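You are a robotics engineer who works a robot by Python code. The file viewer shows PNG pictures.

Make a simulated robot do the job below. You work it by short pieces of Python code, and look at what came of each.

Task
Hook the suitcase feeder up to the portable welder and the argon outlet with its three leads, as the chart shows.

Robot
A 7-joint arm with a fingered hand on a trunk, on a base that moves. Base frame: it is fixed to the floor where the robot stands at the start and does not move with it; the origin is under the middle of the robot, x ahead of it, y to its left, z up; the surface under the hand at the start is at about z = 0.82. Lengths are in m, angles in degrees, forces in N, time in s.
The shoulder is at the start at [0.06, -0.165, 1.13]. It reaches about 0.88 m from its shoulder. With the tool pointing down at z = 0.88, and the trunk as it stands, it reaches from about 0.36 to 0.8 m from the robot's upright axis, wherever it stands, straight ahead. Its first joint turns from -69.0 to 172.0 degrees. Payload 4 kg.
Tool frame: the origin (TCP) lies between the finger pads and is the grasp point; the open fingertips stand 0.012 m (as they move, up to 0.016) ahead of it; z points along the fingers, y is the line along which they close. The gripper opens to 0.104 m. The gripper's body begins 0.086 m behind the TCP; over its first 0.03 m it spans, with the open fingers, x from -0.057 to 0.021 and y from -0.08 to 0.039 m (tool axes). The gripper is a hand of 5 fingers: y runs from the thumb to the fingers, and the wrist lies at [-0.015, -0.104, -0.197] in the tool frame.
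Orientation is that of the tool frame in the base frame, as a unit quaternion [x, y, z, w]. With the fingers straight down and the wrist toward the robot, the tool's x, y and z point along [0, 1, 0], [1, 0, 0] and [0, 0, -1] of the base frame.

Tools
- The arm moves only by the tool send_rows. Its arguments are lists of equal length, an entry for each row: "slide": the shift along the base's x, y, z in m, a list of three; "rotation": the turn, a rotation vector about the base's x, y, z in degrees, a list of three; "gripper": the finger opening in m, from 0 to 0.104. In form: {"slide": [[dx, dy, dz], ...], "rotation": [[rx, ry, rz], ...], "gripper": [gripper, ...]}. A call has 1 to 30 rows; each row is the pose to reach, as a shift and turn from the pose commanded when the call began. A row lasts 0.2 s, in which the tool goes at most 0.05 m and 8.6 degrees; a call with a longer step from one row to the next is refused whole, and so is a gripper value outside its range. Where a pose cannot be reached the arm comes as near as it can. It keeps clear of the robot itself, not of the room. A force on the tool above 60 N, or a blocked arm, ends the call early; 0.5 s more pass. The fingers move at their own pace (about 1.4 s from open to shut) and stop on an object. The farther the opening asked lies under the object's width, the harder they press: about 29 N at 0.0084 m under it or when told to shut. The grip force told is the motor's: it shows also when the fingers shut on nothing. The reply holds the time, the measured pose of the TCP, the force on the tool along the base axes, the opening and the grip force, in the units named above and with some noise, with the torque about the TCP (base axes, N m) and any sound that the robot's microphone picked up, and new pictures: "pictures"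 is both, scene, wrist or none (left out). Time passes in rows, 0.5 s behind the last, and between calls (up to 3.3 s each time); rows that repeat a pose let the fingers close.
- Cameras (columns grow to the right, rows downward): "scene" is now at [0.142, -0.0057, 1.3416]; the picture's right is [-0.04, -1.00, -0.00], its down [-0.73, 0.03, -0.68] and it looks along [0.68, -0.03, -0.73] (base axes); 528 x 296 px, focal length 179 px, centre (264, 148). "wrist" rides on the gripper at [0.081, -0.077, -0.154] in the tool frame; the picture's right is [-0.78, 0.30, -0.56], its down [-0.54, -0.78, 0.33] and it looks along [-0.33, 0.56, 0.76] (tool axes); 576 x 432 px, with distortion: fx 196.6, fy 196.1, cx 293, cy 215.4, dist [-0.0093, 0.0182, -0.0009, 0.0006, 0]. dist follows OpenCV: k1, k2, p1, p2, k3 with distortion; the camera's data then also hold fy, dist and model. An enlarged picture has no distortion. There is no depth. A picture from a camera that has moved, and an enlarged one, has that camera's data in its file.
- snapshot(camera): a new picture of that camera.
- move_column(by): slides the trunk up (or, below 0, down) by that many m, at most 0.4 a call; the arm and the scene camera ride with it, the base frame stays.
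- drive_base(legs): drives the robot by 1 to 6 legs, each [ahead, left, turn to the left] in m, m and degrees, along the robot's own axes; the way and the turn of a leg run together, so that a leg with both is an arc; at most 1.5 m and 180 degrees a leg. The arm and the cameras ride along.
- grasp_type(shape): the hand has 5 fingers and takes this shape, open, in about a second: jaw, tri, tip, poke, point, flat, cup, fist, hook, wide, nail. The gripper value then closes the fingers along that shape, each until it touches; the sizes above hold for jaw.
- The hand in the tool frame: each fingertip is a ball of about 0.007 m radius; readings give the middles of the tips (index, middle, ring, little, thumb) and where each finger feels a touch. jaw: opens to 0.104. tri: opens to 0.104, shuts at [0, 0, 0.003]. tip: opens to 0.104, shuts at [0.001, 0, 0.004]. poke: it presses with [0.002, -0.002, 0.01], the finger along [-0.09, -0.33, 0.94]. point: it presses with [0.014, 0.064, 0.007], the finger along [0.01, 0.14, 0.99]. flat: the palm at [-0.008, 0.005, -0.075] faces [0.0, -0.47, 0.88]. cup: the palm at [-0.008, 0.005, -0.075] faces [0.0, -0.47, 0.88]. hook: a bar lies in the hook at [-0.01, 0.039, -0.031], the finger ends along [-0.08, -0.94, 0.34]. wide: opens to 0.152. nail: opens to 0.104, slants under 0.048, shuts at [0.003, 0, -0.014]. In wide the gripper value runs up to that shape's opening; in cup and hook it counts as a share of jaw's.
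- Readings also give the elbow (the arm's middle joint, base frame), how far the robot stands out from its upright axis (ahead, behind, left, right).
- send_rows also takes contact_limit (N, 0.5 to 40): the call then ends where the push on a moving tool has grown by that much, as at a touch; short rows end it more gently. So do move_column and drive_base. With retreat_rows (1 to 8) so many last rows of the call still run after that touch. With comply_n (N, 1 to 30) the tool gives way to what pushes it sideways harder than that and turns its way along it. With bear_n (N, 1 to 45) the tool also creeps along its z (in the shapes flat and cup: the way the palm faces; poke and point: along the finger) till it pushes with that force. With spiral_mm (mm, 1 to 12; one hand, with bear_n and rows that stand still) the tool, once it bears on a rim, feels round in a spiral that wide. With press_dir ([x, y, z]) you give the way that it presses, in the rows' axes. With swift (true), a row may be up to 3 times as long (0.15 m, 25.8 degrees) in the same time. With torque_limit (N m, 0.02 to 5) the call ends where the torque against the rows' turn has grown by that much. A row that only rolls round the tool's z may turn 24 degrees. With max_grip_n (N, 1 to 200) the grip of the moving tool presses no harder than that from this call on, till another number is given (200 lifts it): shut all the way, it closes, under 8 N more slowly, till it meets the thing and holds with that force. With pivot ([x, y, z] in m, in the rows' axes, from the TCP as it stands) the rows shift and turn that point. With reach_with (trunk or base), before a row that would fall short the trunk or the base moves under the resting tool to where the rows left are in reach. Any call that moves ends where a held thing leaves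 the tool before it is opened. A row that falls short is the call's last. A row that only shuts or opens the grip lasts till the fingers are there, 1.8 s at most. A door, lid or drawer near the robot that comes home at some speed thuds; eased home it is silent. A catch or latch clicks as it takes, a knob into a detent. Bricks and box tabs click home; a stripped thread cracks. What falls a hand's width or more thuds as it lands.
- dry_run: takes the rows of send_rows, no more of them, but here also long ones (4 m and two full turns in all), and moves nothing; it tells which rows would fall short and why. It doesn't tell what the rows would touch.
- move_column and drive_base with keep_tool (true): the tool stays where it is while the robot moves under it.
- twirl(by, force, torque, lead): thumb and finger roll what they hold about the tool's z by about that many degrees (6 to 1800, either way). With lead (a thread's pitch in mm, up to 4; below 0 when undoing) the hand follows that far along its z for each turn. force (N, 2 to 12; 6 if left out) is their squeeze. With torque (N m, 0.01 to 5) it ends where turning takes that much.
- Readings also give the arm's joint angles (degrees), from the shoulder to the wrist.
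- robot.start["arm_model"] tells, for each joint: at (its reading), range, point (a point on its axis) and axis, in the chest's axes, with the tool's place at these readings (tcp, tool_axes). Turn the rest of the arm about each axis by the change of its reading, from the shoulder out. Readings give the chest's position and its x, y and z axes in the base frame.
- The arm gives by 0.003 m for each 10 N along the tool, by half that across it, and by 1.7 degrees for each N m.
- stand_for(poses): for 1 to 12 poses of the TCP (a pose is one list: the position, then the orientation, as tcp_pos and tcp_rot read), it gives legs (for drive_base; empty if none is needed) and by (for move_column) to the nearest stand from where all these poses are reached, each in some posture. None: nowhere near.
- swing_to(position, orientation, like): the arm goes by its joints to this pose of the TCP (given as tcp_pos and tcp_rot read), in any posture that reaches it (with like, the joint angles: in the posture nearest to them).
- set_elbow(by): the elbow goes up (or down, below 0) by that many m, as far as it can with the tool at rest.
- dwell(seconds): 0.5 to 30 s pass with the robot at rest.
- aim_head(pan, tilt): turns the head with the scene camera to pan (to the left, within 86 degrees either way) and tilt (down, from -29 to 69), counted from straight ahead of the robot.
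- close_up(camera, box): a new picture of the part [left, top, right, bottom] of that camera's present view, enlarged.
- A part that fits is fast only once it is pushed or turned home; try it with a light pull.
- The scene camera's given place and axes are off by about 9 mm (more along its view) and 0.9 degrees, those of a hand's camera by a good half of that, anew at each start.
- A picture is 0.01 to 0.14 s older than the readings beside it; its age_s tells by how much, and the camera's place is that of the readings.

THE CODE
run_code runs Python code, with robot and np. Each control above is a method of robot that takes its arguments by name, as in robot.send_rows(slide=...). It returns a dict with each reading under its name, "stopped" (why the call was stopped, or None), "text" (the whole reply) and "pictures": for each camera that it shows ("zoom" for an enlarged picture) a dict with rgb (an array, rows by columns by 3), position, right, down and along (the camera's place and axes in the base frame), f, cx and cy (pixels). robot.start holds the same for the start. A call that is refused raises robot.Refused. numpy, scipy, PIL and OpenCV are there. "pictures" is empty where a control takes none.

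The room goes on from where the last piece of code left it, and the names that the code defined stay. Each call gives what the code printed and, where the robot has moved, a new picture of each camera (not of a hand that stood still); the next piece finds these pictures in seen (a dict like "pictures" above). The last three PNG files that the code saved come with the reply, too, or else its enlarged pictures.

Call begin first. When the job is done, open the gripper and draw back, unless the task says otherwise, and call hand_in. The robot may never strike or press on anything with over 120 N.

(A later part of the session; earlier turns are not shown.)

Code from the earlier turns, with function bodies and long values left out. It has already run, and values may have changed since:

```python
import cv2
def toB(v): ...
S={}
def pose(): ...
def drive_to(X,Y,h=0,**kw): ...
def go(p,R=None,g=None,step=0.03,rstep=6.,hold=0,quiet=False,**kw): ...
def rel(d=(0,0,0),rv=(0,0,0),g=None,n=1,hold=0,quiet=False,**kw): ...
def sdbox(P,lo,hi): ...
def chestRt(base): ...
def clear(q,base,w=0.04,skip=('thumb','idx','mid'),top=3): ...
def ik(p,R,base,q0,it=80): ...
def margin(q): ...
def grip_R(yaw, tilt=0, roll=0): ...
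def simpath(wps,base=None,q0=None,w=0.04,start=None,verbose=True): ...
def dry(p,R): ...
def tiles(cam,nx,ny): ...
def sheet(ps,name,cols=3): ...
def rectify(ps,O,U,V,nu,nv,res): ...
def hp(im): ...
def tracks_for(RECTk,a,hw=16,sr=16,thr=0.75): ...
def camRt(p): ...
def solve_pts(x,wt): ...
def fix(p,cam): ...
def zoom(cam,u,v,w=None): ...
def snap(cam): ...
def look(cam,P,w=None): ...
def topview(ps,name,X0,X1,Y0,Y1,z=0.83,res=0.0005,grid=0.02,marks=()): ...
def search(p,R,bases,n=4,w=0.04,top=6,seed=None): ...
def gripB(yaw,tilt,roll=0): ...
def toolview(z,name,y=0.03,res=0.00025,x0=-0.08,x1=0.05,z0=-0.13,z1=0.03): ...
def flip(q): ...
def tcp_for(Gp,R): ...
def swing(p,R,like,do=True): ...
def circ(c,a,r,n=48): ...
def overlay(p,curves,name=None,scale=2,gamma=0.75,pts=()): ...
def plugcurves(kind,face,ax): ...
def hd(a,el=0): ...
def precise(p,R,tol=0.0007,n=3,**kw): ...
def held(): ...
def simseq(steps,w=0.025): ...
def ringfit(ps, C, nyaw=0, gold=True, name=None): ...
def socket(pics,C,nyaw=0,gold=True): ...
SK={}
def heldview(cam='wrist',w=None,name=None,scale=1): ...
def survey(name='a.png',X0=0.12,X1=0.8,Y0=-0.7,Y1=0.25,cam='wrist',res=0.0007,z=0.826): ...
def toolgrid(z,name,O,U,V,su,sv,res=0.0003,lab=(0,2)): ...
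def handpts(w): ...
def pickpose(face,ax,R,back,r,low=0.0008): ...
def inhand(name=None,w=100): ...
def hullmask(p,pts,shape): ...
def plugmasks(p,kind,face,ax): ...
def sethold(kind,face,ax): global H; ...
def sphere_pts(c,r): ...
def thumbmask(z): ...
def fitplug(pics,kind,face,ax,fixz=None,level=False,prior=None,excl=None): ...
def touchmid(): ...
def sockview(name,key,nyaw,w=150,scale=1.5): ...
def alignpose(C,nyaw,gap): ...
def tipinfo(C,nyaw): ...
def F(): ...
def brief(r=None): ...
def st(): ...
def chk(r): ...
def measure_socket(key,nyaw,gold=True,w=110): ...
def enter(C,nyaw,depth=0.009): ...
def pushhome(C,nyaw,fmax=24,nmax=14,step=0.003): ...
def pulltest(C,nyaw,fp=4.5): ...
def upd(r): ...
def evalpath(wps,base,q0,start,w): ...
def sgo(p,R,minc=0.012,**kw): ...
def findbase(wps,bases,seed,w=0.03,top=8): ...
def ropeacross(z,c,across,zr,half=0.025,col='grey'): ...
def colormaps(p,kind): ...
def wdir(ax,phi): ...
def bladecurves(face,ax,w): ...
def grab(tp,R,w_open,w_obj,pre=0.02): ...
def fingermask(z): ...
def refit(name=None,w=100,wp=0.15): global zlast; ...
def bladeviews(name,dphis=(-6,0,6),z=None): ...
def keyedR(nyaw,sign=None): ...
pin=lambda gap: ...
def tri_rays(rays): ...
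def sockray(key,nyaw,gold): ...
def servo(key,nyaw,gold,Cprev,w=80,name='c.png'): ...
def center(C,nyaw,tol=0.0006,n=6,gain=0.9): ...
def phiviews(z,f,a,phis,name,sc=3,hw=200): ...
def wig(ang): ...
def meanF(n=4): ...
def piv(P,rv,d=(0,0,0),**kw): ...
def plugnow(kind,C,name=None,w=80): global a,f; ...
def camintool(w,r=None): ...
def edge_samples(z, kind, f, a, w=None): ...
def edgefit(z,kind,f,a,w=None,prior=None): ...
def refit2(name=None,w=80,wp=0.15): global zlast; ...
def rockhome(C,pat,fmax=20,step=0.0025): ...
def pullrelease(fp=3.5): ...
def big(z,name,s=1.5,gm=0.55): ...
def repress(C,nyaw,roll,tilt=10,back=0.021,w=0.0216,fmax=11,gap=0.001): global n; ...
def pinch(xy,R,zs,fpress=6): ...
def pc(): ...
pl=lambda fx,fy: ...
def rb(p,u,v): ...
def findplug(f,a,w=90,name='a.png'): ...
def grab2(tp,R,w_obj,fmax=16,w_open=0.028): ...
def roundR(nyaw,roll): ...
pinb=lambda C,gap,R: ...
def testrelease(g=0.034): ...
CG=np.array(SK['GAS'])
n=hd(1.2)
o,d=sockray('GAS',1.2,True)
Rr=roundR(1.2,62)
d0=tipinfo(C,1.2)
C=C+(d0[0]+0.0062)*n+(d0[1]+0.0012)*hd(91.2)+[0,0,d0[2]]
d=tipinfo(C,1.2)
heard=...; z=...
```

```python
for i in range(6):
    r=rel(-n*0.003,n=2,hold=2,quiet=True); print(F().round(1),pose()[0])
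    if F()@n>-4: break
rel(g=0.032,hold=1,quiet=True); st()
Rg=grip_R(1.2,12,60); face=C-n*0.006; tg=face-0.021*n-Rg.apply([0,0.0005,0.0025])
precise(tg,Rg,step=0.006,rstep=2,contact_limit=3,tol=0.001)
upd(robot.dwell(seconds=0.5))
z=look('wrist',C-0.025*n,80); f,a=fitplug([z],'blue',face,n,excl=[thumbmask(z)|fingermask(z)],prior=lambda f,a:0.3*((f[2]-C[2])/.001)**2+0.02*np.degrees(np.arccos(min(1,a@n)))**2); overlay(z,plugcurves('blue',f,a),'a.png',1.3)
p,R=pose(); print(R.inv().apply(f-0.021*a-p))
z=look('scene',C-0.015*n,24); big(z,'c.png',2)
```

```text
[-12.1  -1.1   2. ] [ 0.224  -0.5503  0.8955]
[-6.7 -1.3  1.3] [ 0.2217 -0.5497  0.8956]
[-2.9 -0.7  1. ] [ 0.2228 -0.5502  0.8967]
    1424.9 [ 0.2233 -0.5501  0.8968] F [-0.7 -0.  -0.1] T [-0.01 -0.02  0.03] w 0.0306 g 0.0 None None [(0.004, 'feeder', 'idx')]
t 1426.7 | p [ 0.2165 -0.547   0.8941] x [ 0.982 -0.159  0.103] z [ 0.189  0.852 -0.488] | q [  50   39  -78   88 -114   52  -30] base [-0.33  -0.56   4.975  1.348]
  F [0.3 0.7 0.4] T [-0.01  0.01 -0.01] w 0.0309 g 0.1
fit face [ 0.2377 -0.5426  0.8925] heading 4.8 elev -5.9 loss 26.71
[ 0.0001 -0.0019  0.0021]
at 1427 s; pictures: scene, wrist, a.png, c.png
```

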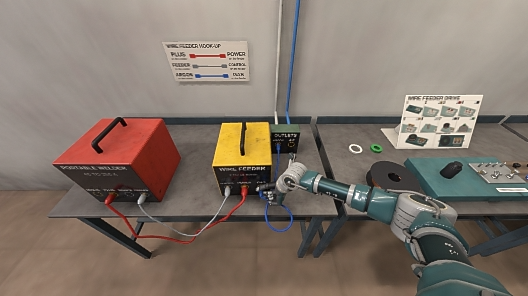

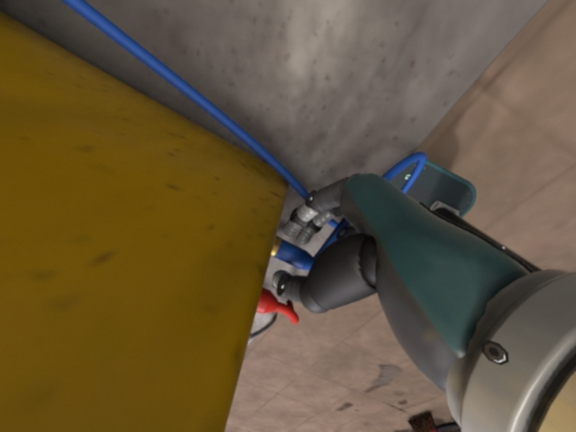

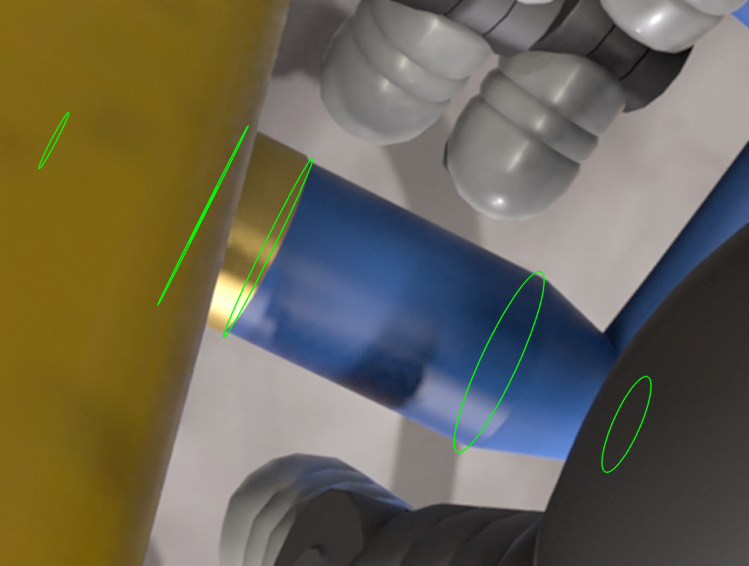

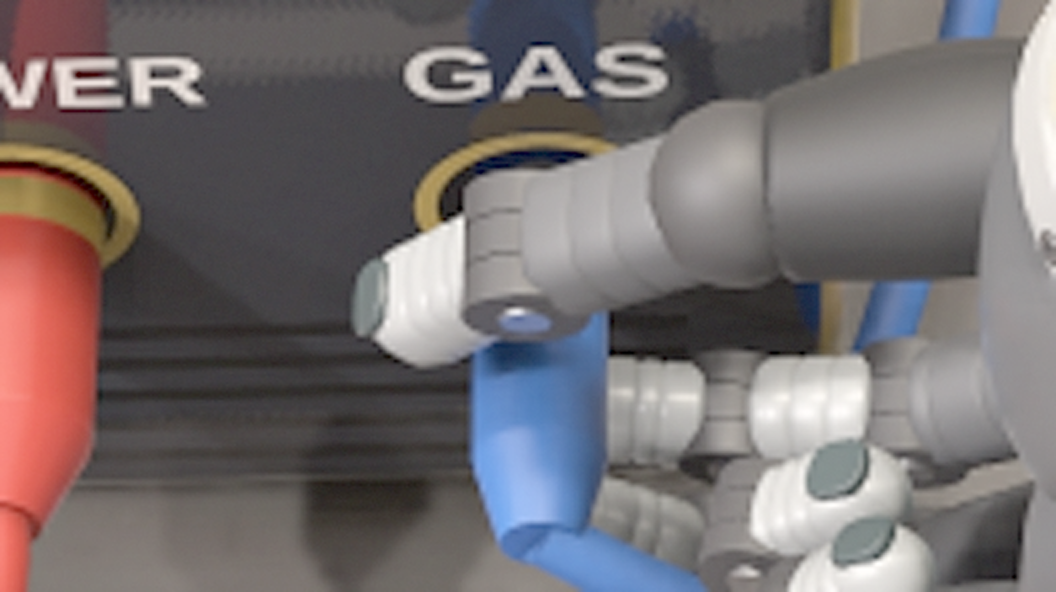

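```python
rel(R.apply([0,-0.001,0]),g=0.016,hold=1,quiet=True,max_grip_n=24); st(); rel(g=0.003,hold=2,quiet=True,max_grip_n=24); st()
heard=rockhome(C,[(0,0),(0.5,0),(0.5,1),(0.5,-2),(-2,2),(2,-2),(-2,2),(2,-1),(-1,0)],fmax=21,step=0.003)
z=look('scene',C-0.005*n,24); big(z,'c.png',2)
```

```text
1428.1 [ 0.2157 -0.545   0.8936] F [-0.6 -0.8  0.6] T [ 0.02  0.03 -0.01] w 0.0174 g 11.7 [[0.009, 0.0095, 0.0025], None, None, None, [0.0, -0.0092, 0.002]] None [(0.01, 'feeder', 'idx')]
    1429.0 [ 0.2155 -0.5449  0.8936] F [-0.   0.2 -0. ] T [-0.01  0.03 -0.03] w 0.0126 g 24.2 [[0.0092, 0.0088, 0.0032], [-0.0077, 0.009, 0.0006], None, None, [0.001, -0.0082, 0.0004]] None [(0.01, 'feeder', 'idx')]
    1429.9 [ 0.2165 -0.5449  0.8954] F [-4.8 -1.   0.8] T [-0.02  0.03  0.  ] w 0.0126 g 23.6 [[0.0075, 0.0089, 0.0029], [-0.0074, 0.0092, 0.0017], None, None, [0.0, -0.0084, 0.0011]] None [(0.011, 'feeder', 'idx')]
    1430.8 [ 0.2167 -0.5448  0.8936] F [-9.2 -1.3  0.3] T [ 0.    0.09 -0.06] w 0.0126 g 23.9 [[0.0086, 0.0089, 0.0033], [-0.0083, 0.009, 0.0007], None, None, [-0.0006, -0.0079, 0.0005]] None [(0.008, 'feeder', 'idx')]
    1431.9 [ 0.2184 -0.5443  0.8943] F [-12.3  -1.6   0. ] T [ 0.01  0.09 -0.02] w 0.0137 g 24.0 [[0.0087, 0.0089, 0.0023], [-0.0088, 0.009, 0.0012], None, None, [-0.002, -0.0068, 0.0005]] None [(0.008, 'feeder', 'idx')]
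    1432.8 [ 0.2203 -0.5444  0.8947] F [-15.3  -0.4  -0.8] T [-0.02  0.02 -0.02] w 0.0137 g 24.0 [[0.0075, 0.0088, 0.002], [-0.0086, 0.0091, 0.0002], None, None, [-0.0024, -0.0069, 0.001]] None [(0.006, 'feeder', 'idx')]
    1433.7 [ 0.2242 -0.5429  0.8935] F [-12.3   0.1  -0.6] T [ 0.02  0.06 -0.02] w 0.0136 g 23.9 [[0.0084, 0.0085, 0.0017], [-0.0097, 0.0081, 0.0014], None, None, [-0.001, -0.0083, 0.001]] None [(0.002, 'feeder', 'idx')]
   HEARD snap
at 1434 s; pictures: scene, wrist, c.png
```

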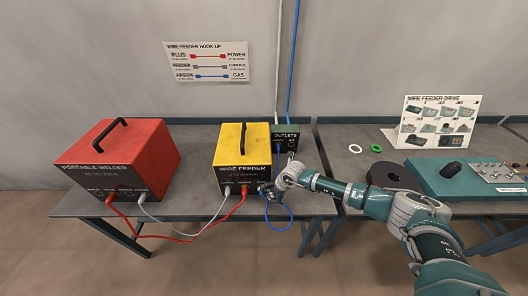

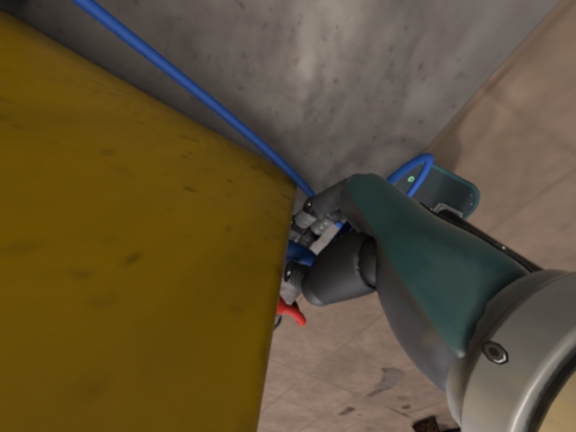

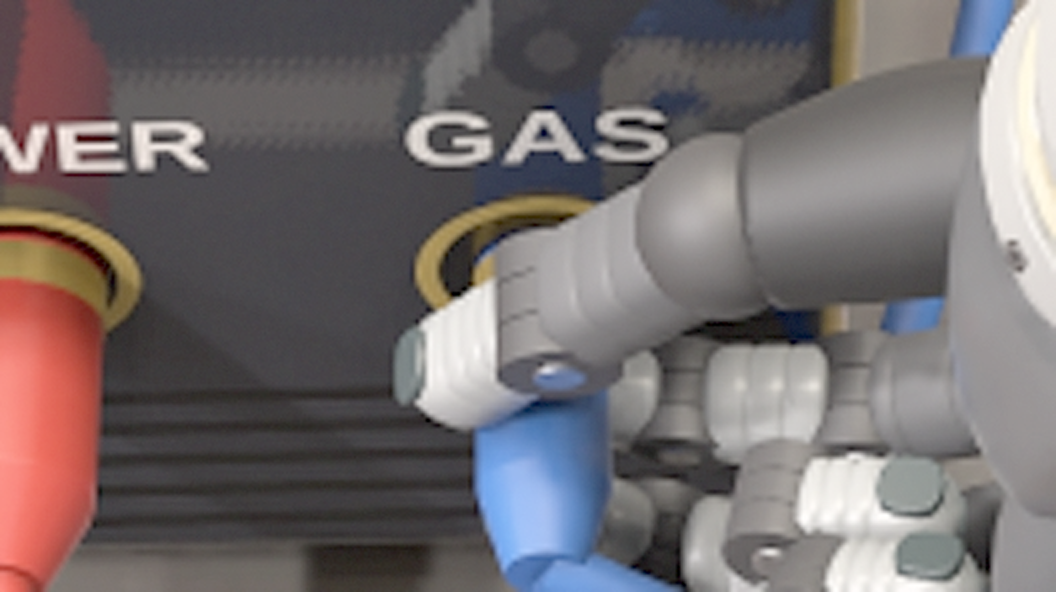

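```python
testrelease()
p,R=pose(); sgo(p-R.apply([0,0,0.032])-n*0.004,R,step=0.008,minc=-0.003,contact_limit=4)
p,R=pose(); sgo(p-n*0.02+[0,0,0.03],R,step=0.012,minc=0.003,contact_limit=4)
p,R=pose(); sgo(p-n*0.032,R,step=0.015,minc=0.003,hold=2,contact_limit=4); upd(robot.dwell(seconds=0.5))
z=look('wrist',CG-0.006*n,50); big(z,'a.png'); print(toB(z['position']))
z=look('scene',np.array(SK['POWER'])-0.01*n,70); big(z,'c.png',2)
```

```text
pull -10.3 [ 0.2229 -0.5438  0.8944] None
pull -8.0 [ 0.2226 -0.5437  0.8943] None
pull -4.0 [ 0.221  -0.5432  0.8939] None
pull -0.4 [ 0.2217 -0.5439  0.8938] None
pull 3.1 [ 0.22   -0.5431  0.8936] None
push -1.5 [ 0.2202 -0.5434  0.8935] None
push -3.8 [ 0.2208 -0.5433  0.8934] None
push -7.7 [ 0.2217 -0.5435  0.894 ] None
push -11.9 [ 0.2234 -0.5429  0.8933] None
ease -9.8 [ 0.2233 -0.5426  0.8931] None
ease -5.6 [ 0.2215 -0.5435  0.8939] None
ease -2.5 [ 0.2211 -0.5437  0.8942] None
    1447.2 [ 0.222  -0.5418  0.894 ] F [-0.2  0.3 -0.2] T [ 0.01 -0.    0.01] w 0.0342 g 0.0 None None [(0.004, 'feeder', 'idx')]
    1448.8 [ 0.21   -0.5717  0.9092] F [0.7 1.1 0.2] T [0.01 0.02 0.  ] w 0.0344 g 0.1 None None [(0.015, 'feeder', 'idx')]
    1450.7 [ 0.192  -0.5728  0.9407] F [0. 0. 0.] T [ 0.03 -0.01 -0.01] w 0.0344 g 0.0 None None [(0.034, 'feeder', 'idx')]
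    1452.5 [ 0.16   -0.5747  0.9398] F [-0.2  0.2 -0. ] T [-0.02  0.02  0.03] w 0.0344 g 0.1 None None [(0.067, 'feeder', 'idx')]
[ 0.2044 -0.6764  1.0862]
at 1453 s; pictures: scene, wrist, a.png, c.png
```

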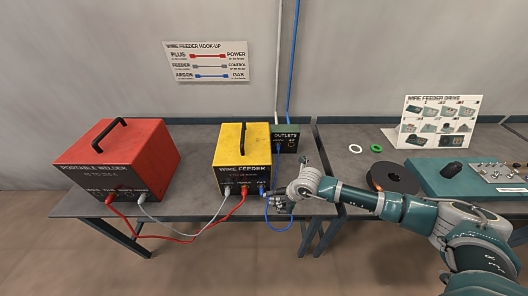

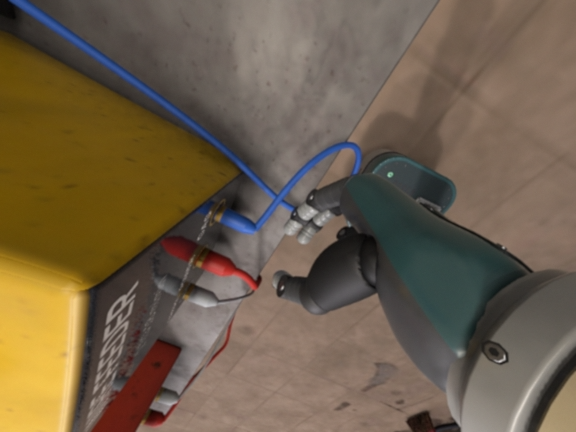

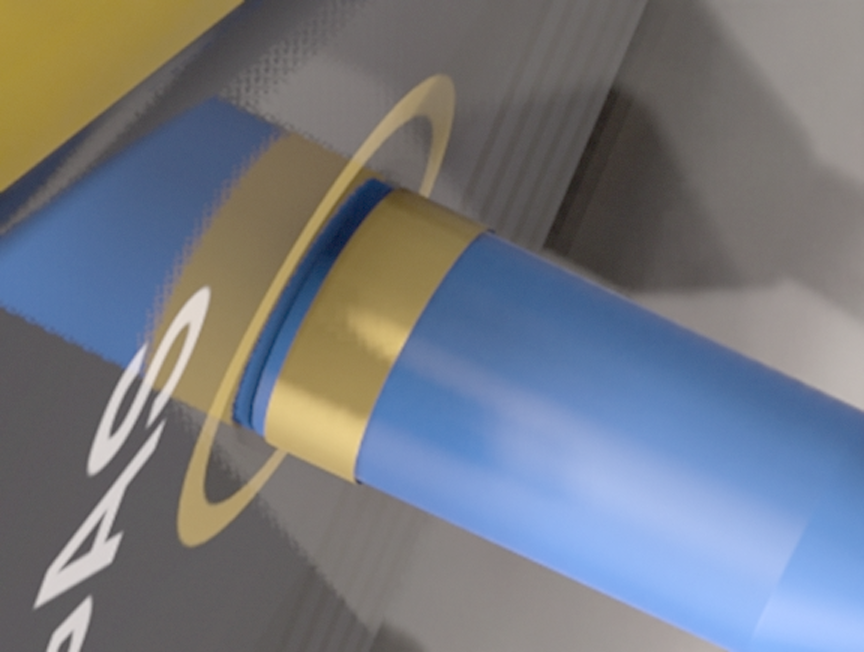

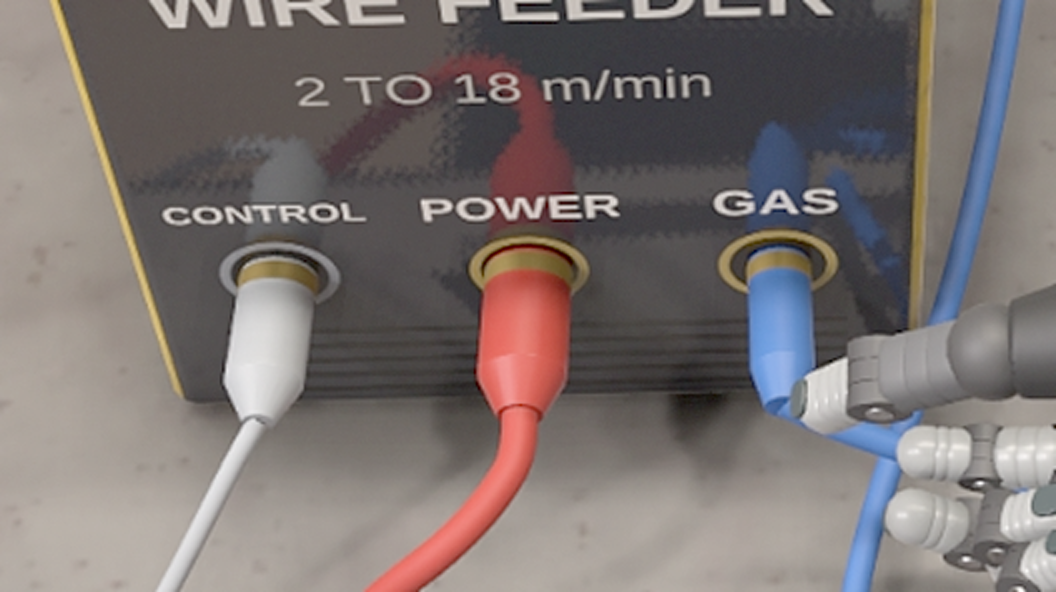

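```python
p,R=pose(); sgo(p+[0.012,0.03,0.03],R,step=0.015,hold=2,minc=0.01); upd(robot.dwell(seconds=0.5))
ims=[]
for k in ('POWER','CONTROL'):
    z=look('wrist',np.array(SK[k])-0.004*n,34); ims.append(cv2.resize((255*(z['rgb']/255.)**0.55).astype(np.uint8),None,fx=1.3,fy=1.3,interpolation=cv2.INTER_CUBIC))
print(toB(z['position'])); sheet(ims,'a.png',2)
```

```text
1454.1 [ 0.1723 -0.5432  0.9701] F [-0.2 -0.1  0.1] T [ 0.    0.03 -0.01] w 0.0344 g 0.1 None None [(0.055, 'feeder', 'idx')]
[ 0.2154 -0.6438  1.1149]
at 1455 s; pictures: scene, wrist, a.png
```

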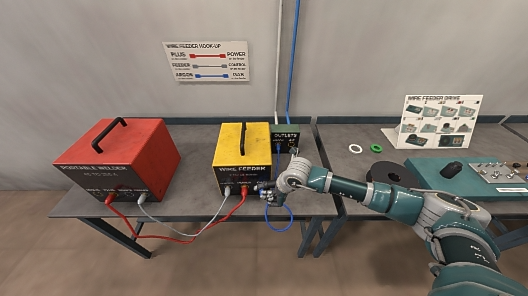

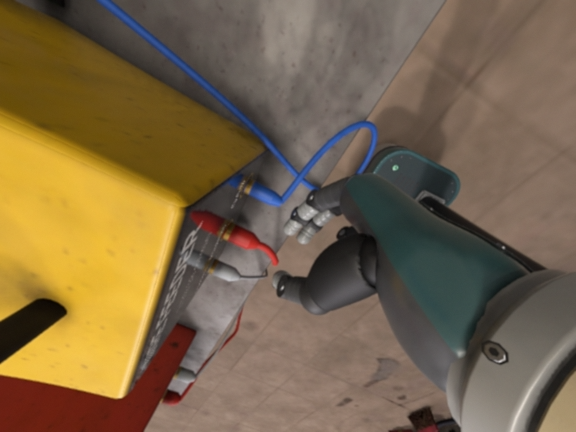

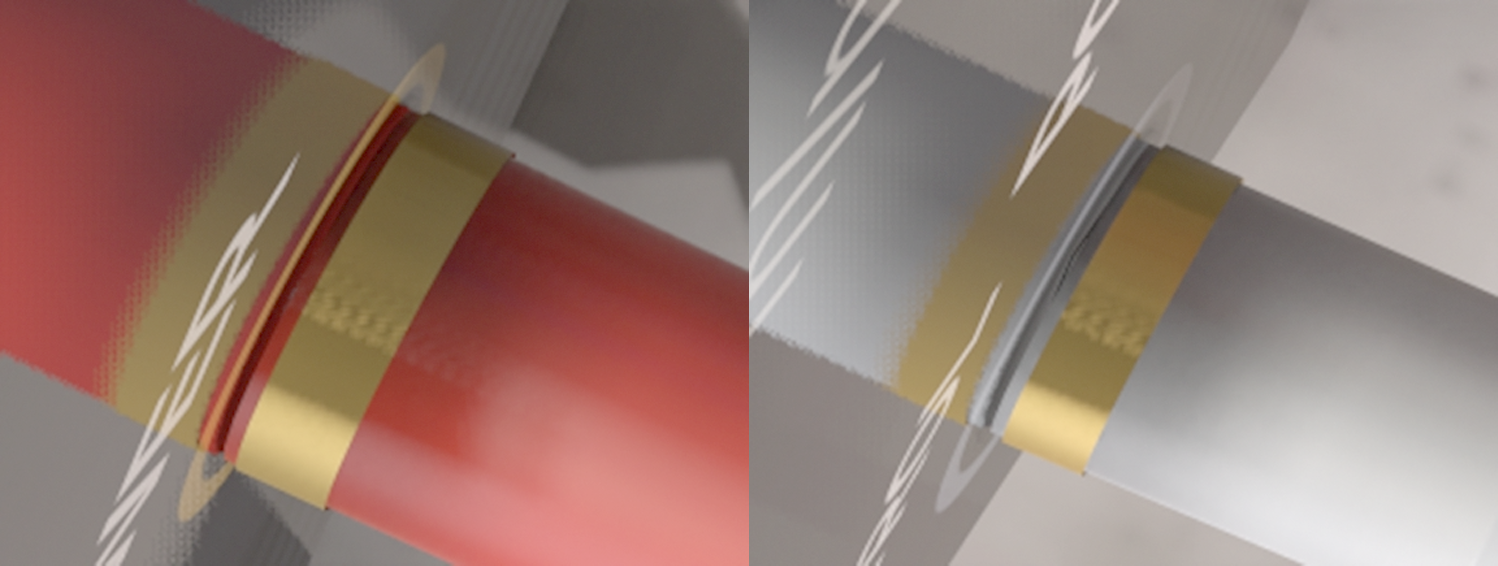

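```python
p,R=pose(); sgo([0.10,-0.62,1.05],grip_R(0,10,45),g=0.08,max_grip_n=200)
r=drive_to(-0.55,-0.45,5); chk(r)
upd(robot.aim_head(pan=5,tilt=38)); upd(robot.dwell(seconds=3))
ims=[]
for P,w in (([0.79,-0.30,1.15],110),([0.209,0.04,0.90],85),([0.24,-0.474,0.89],85),([0.509,-0.67,0.91],50)):
    z=look('scene',P,w); ims.append(cv2.resize((255*(z['rgb']/255.)**0.7).astype(np.uint8),None,fx=1.5,fy=1.5,interpolation=cv2.INTER_CUBIC))
sheet(ims,'a.png',2)
ims=[]
for k in ('PLUS','FEEDER','CONTROL','POWER','GAS','ARGON'):
    z=look('scene',np.array(SK[k])-[0.01,0,0],28); ims.append((255*(z['rgb']/255.)**0.6).astype(np.uint8))
sheet(ims,'b.png',3); print(S['width'],pose()[0])
```

```text
1456.2 [ 0.0981 -0.6195  1.0503] F [-0.5  0.9 -0.2] T [-0.03 -0.01  0.01] w 0.0804 g 0.0 None None [(0.144, 'feeder', 'thumb')]
    1458.5 [-0.1287 -0.5065  1.05  ] F [-0.4 -0.2  0. ] T [ 0.   -0.04  0.02] w 0.0804 g 0.0 None None [(0.237, 'cables', 'idx')]
0.0804 [-0.1282 -0.5067  1.0497]
at 1463 s; pictures: scene, wrist, a.png, b.png
```

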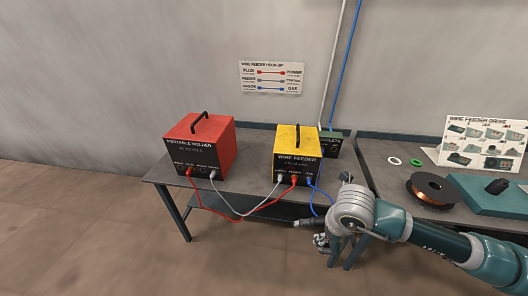

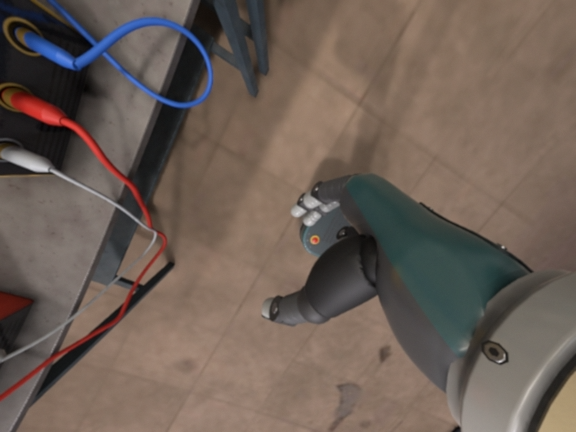

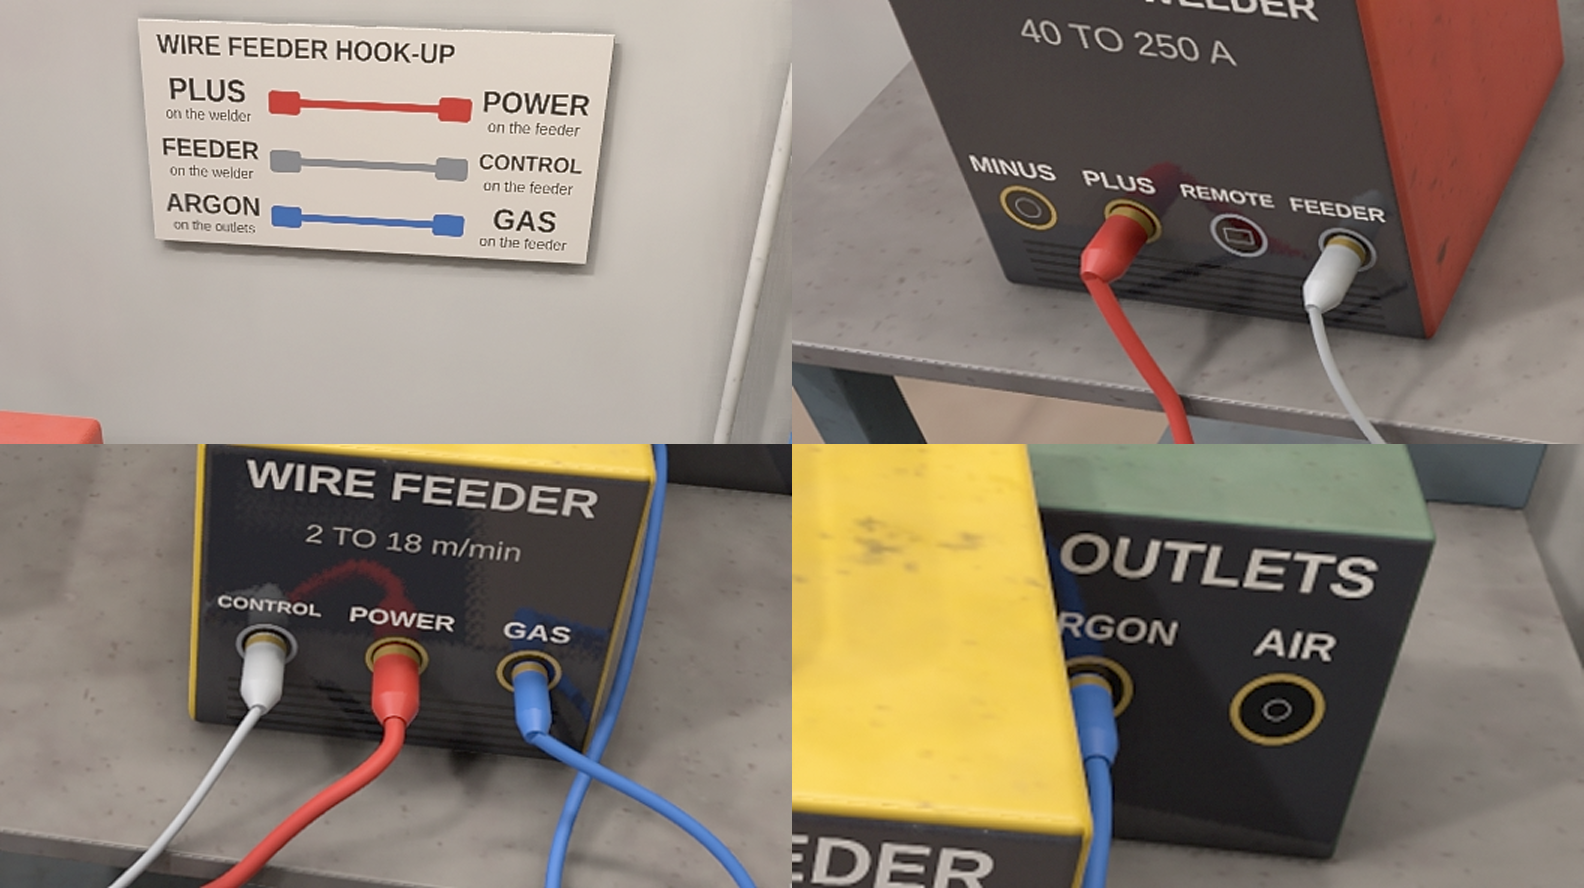

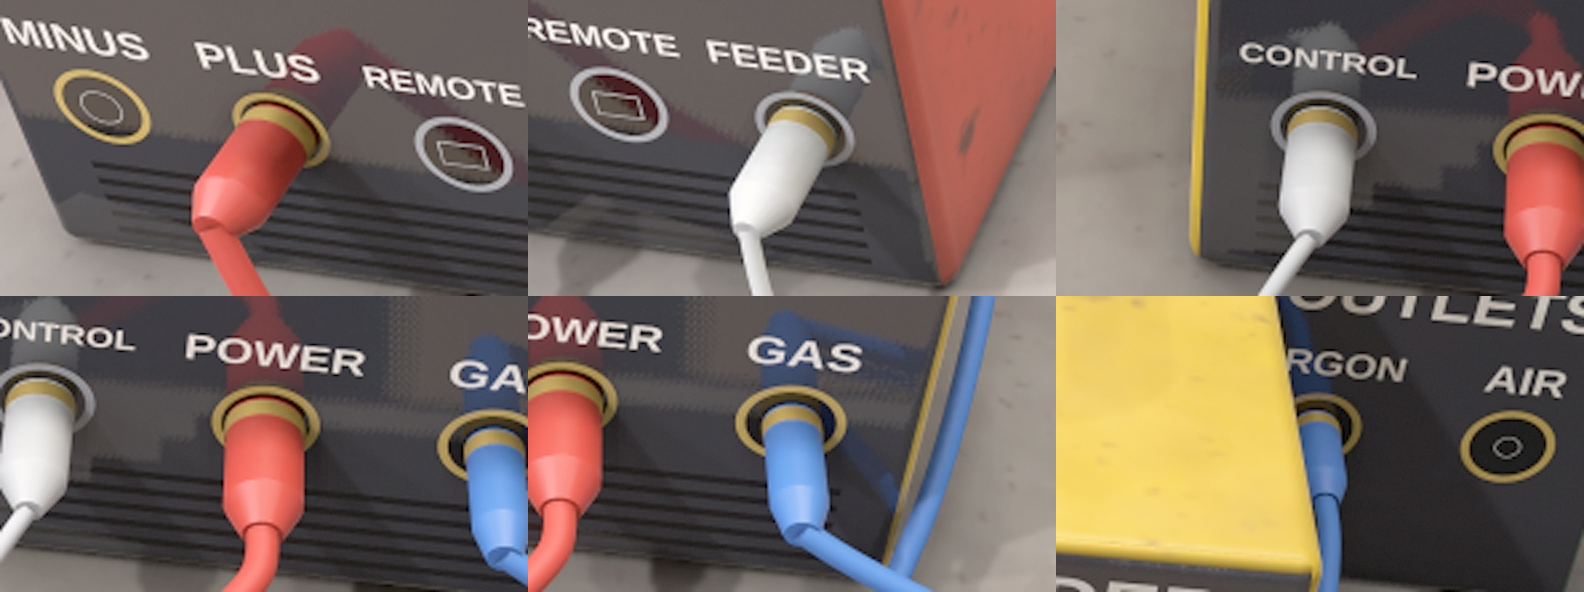

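```python
from PIL import Image
r = robot.dwell(seconds=1.0)
print(r["text"][:1200])
s = robot.snapshot(camera="scene")
Image.fromarray(np.asarray(s["pictures"]["scene"]["rgb"]).astype(np.uint8)).resize((1056,592), Image.LANCZOS).save("final_scene.png")
z = robot.close_up(camera="scene", box=[110, 40, 420, 215])
k = list(z["pictures"].keys())[0]
Image.fromarray(np.asarray(z["pictures"][k]["rgb"]).astype(np.uint8)).save("final_zoom.png")
```

```text
time_s: 1463.6
tcp_pos: [0.0673, -0.5183, 1.0497]
tcp_rot: [0.91, 0.137, 0.009, -0.391]
wrist_force: [0.1, 0.2, 0.9]
mean force: [0.17, -0.16, -0.18]
wrist_torque: [-0.02, -0.01, 0.02]
width: 0.0804
grasp_force: 0.0
shape: tri
fingertips: [[0.0085, 0.0465, 0.0044], [-0.0094, 0.0471, 0.0033], [-0.0253, -0.0069, -0.0562], [-0.0375, -0.009, -0.0623], [-0.0006, -0.0481, 0.003]]
joint angles: [59.6, 58.0, -73.5, 129.2, -114.0, 82.7, -9.7]
elbow: [0.0466, -0.9131, 1.2547]
trunk travel left (down, up): [-0.843, 0.067]
robot x, y, heading: [-0.3575, -0.6183, 26.2]
stands out: [0.439, 0.24, 0.24, 0.516]
chest position: [-0.3521, -0.619, 1.3474]
chest axes: [[0.8976, 0.4407, -0.0019], [-0.4407, 0.8976, 0.0028], [0.003, -0.0017, 1.0]]
head pan, tilt: [5.1, 38.0]
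at 1464 s; pictures: scene, wrist, final_scene.png, final_zoom.png
```

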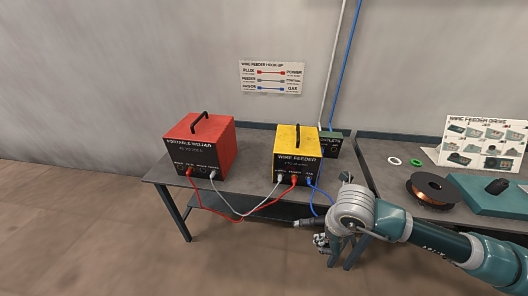

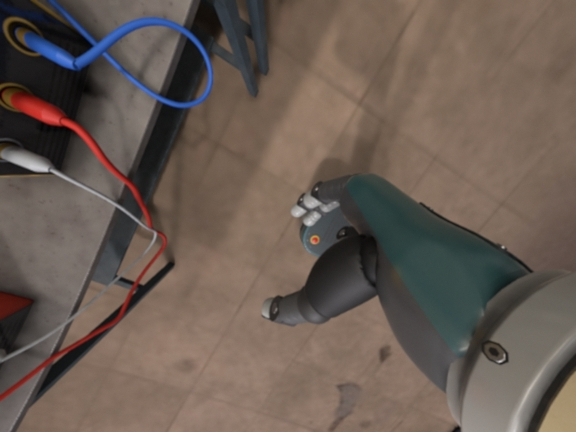

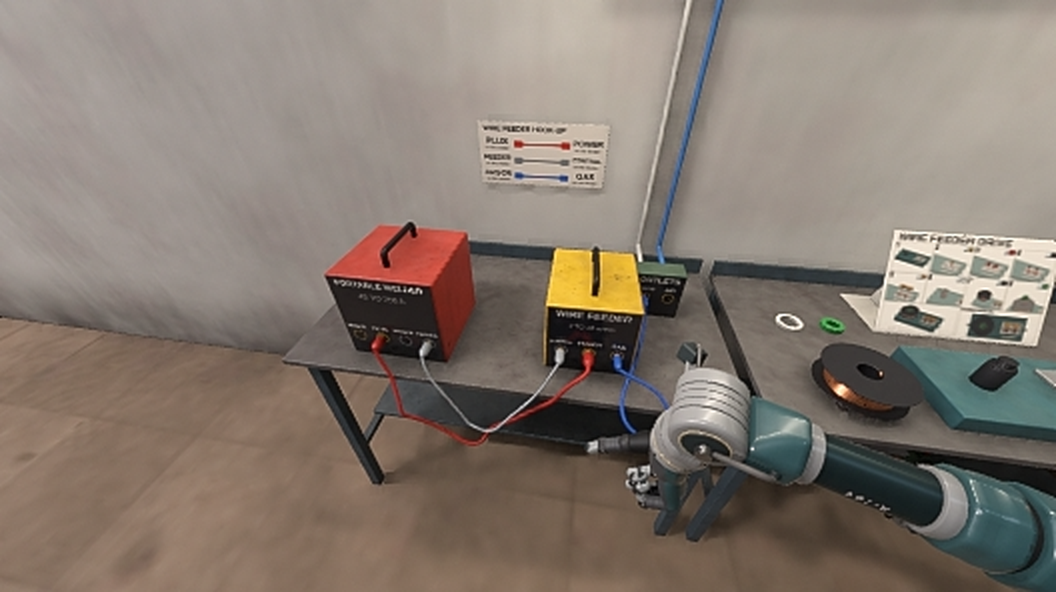

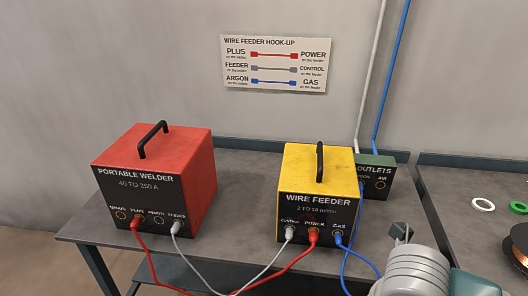

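Request:
hand_in()

```text
Handed in.
```

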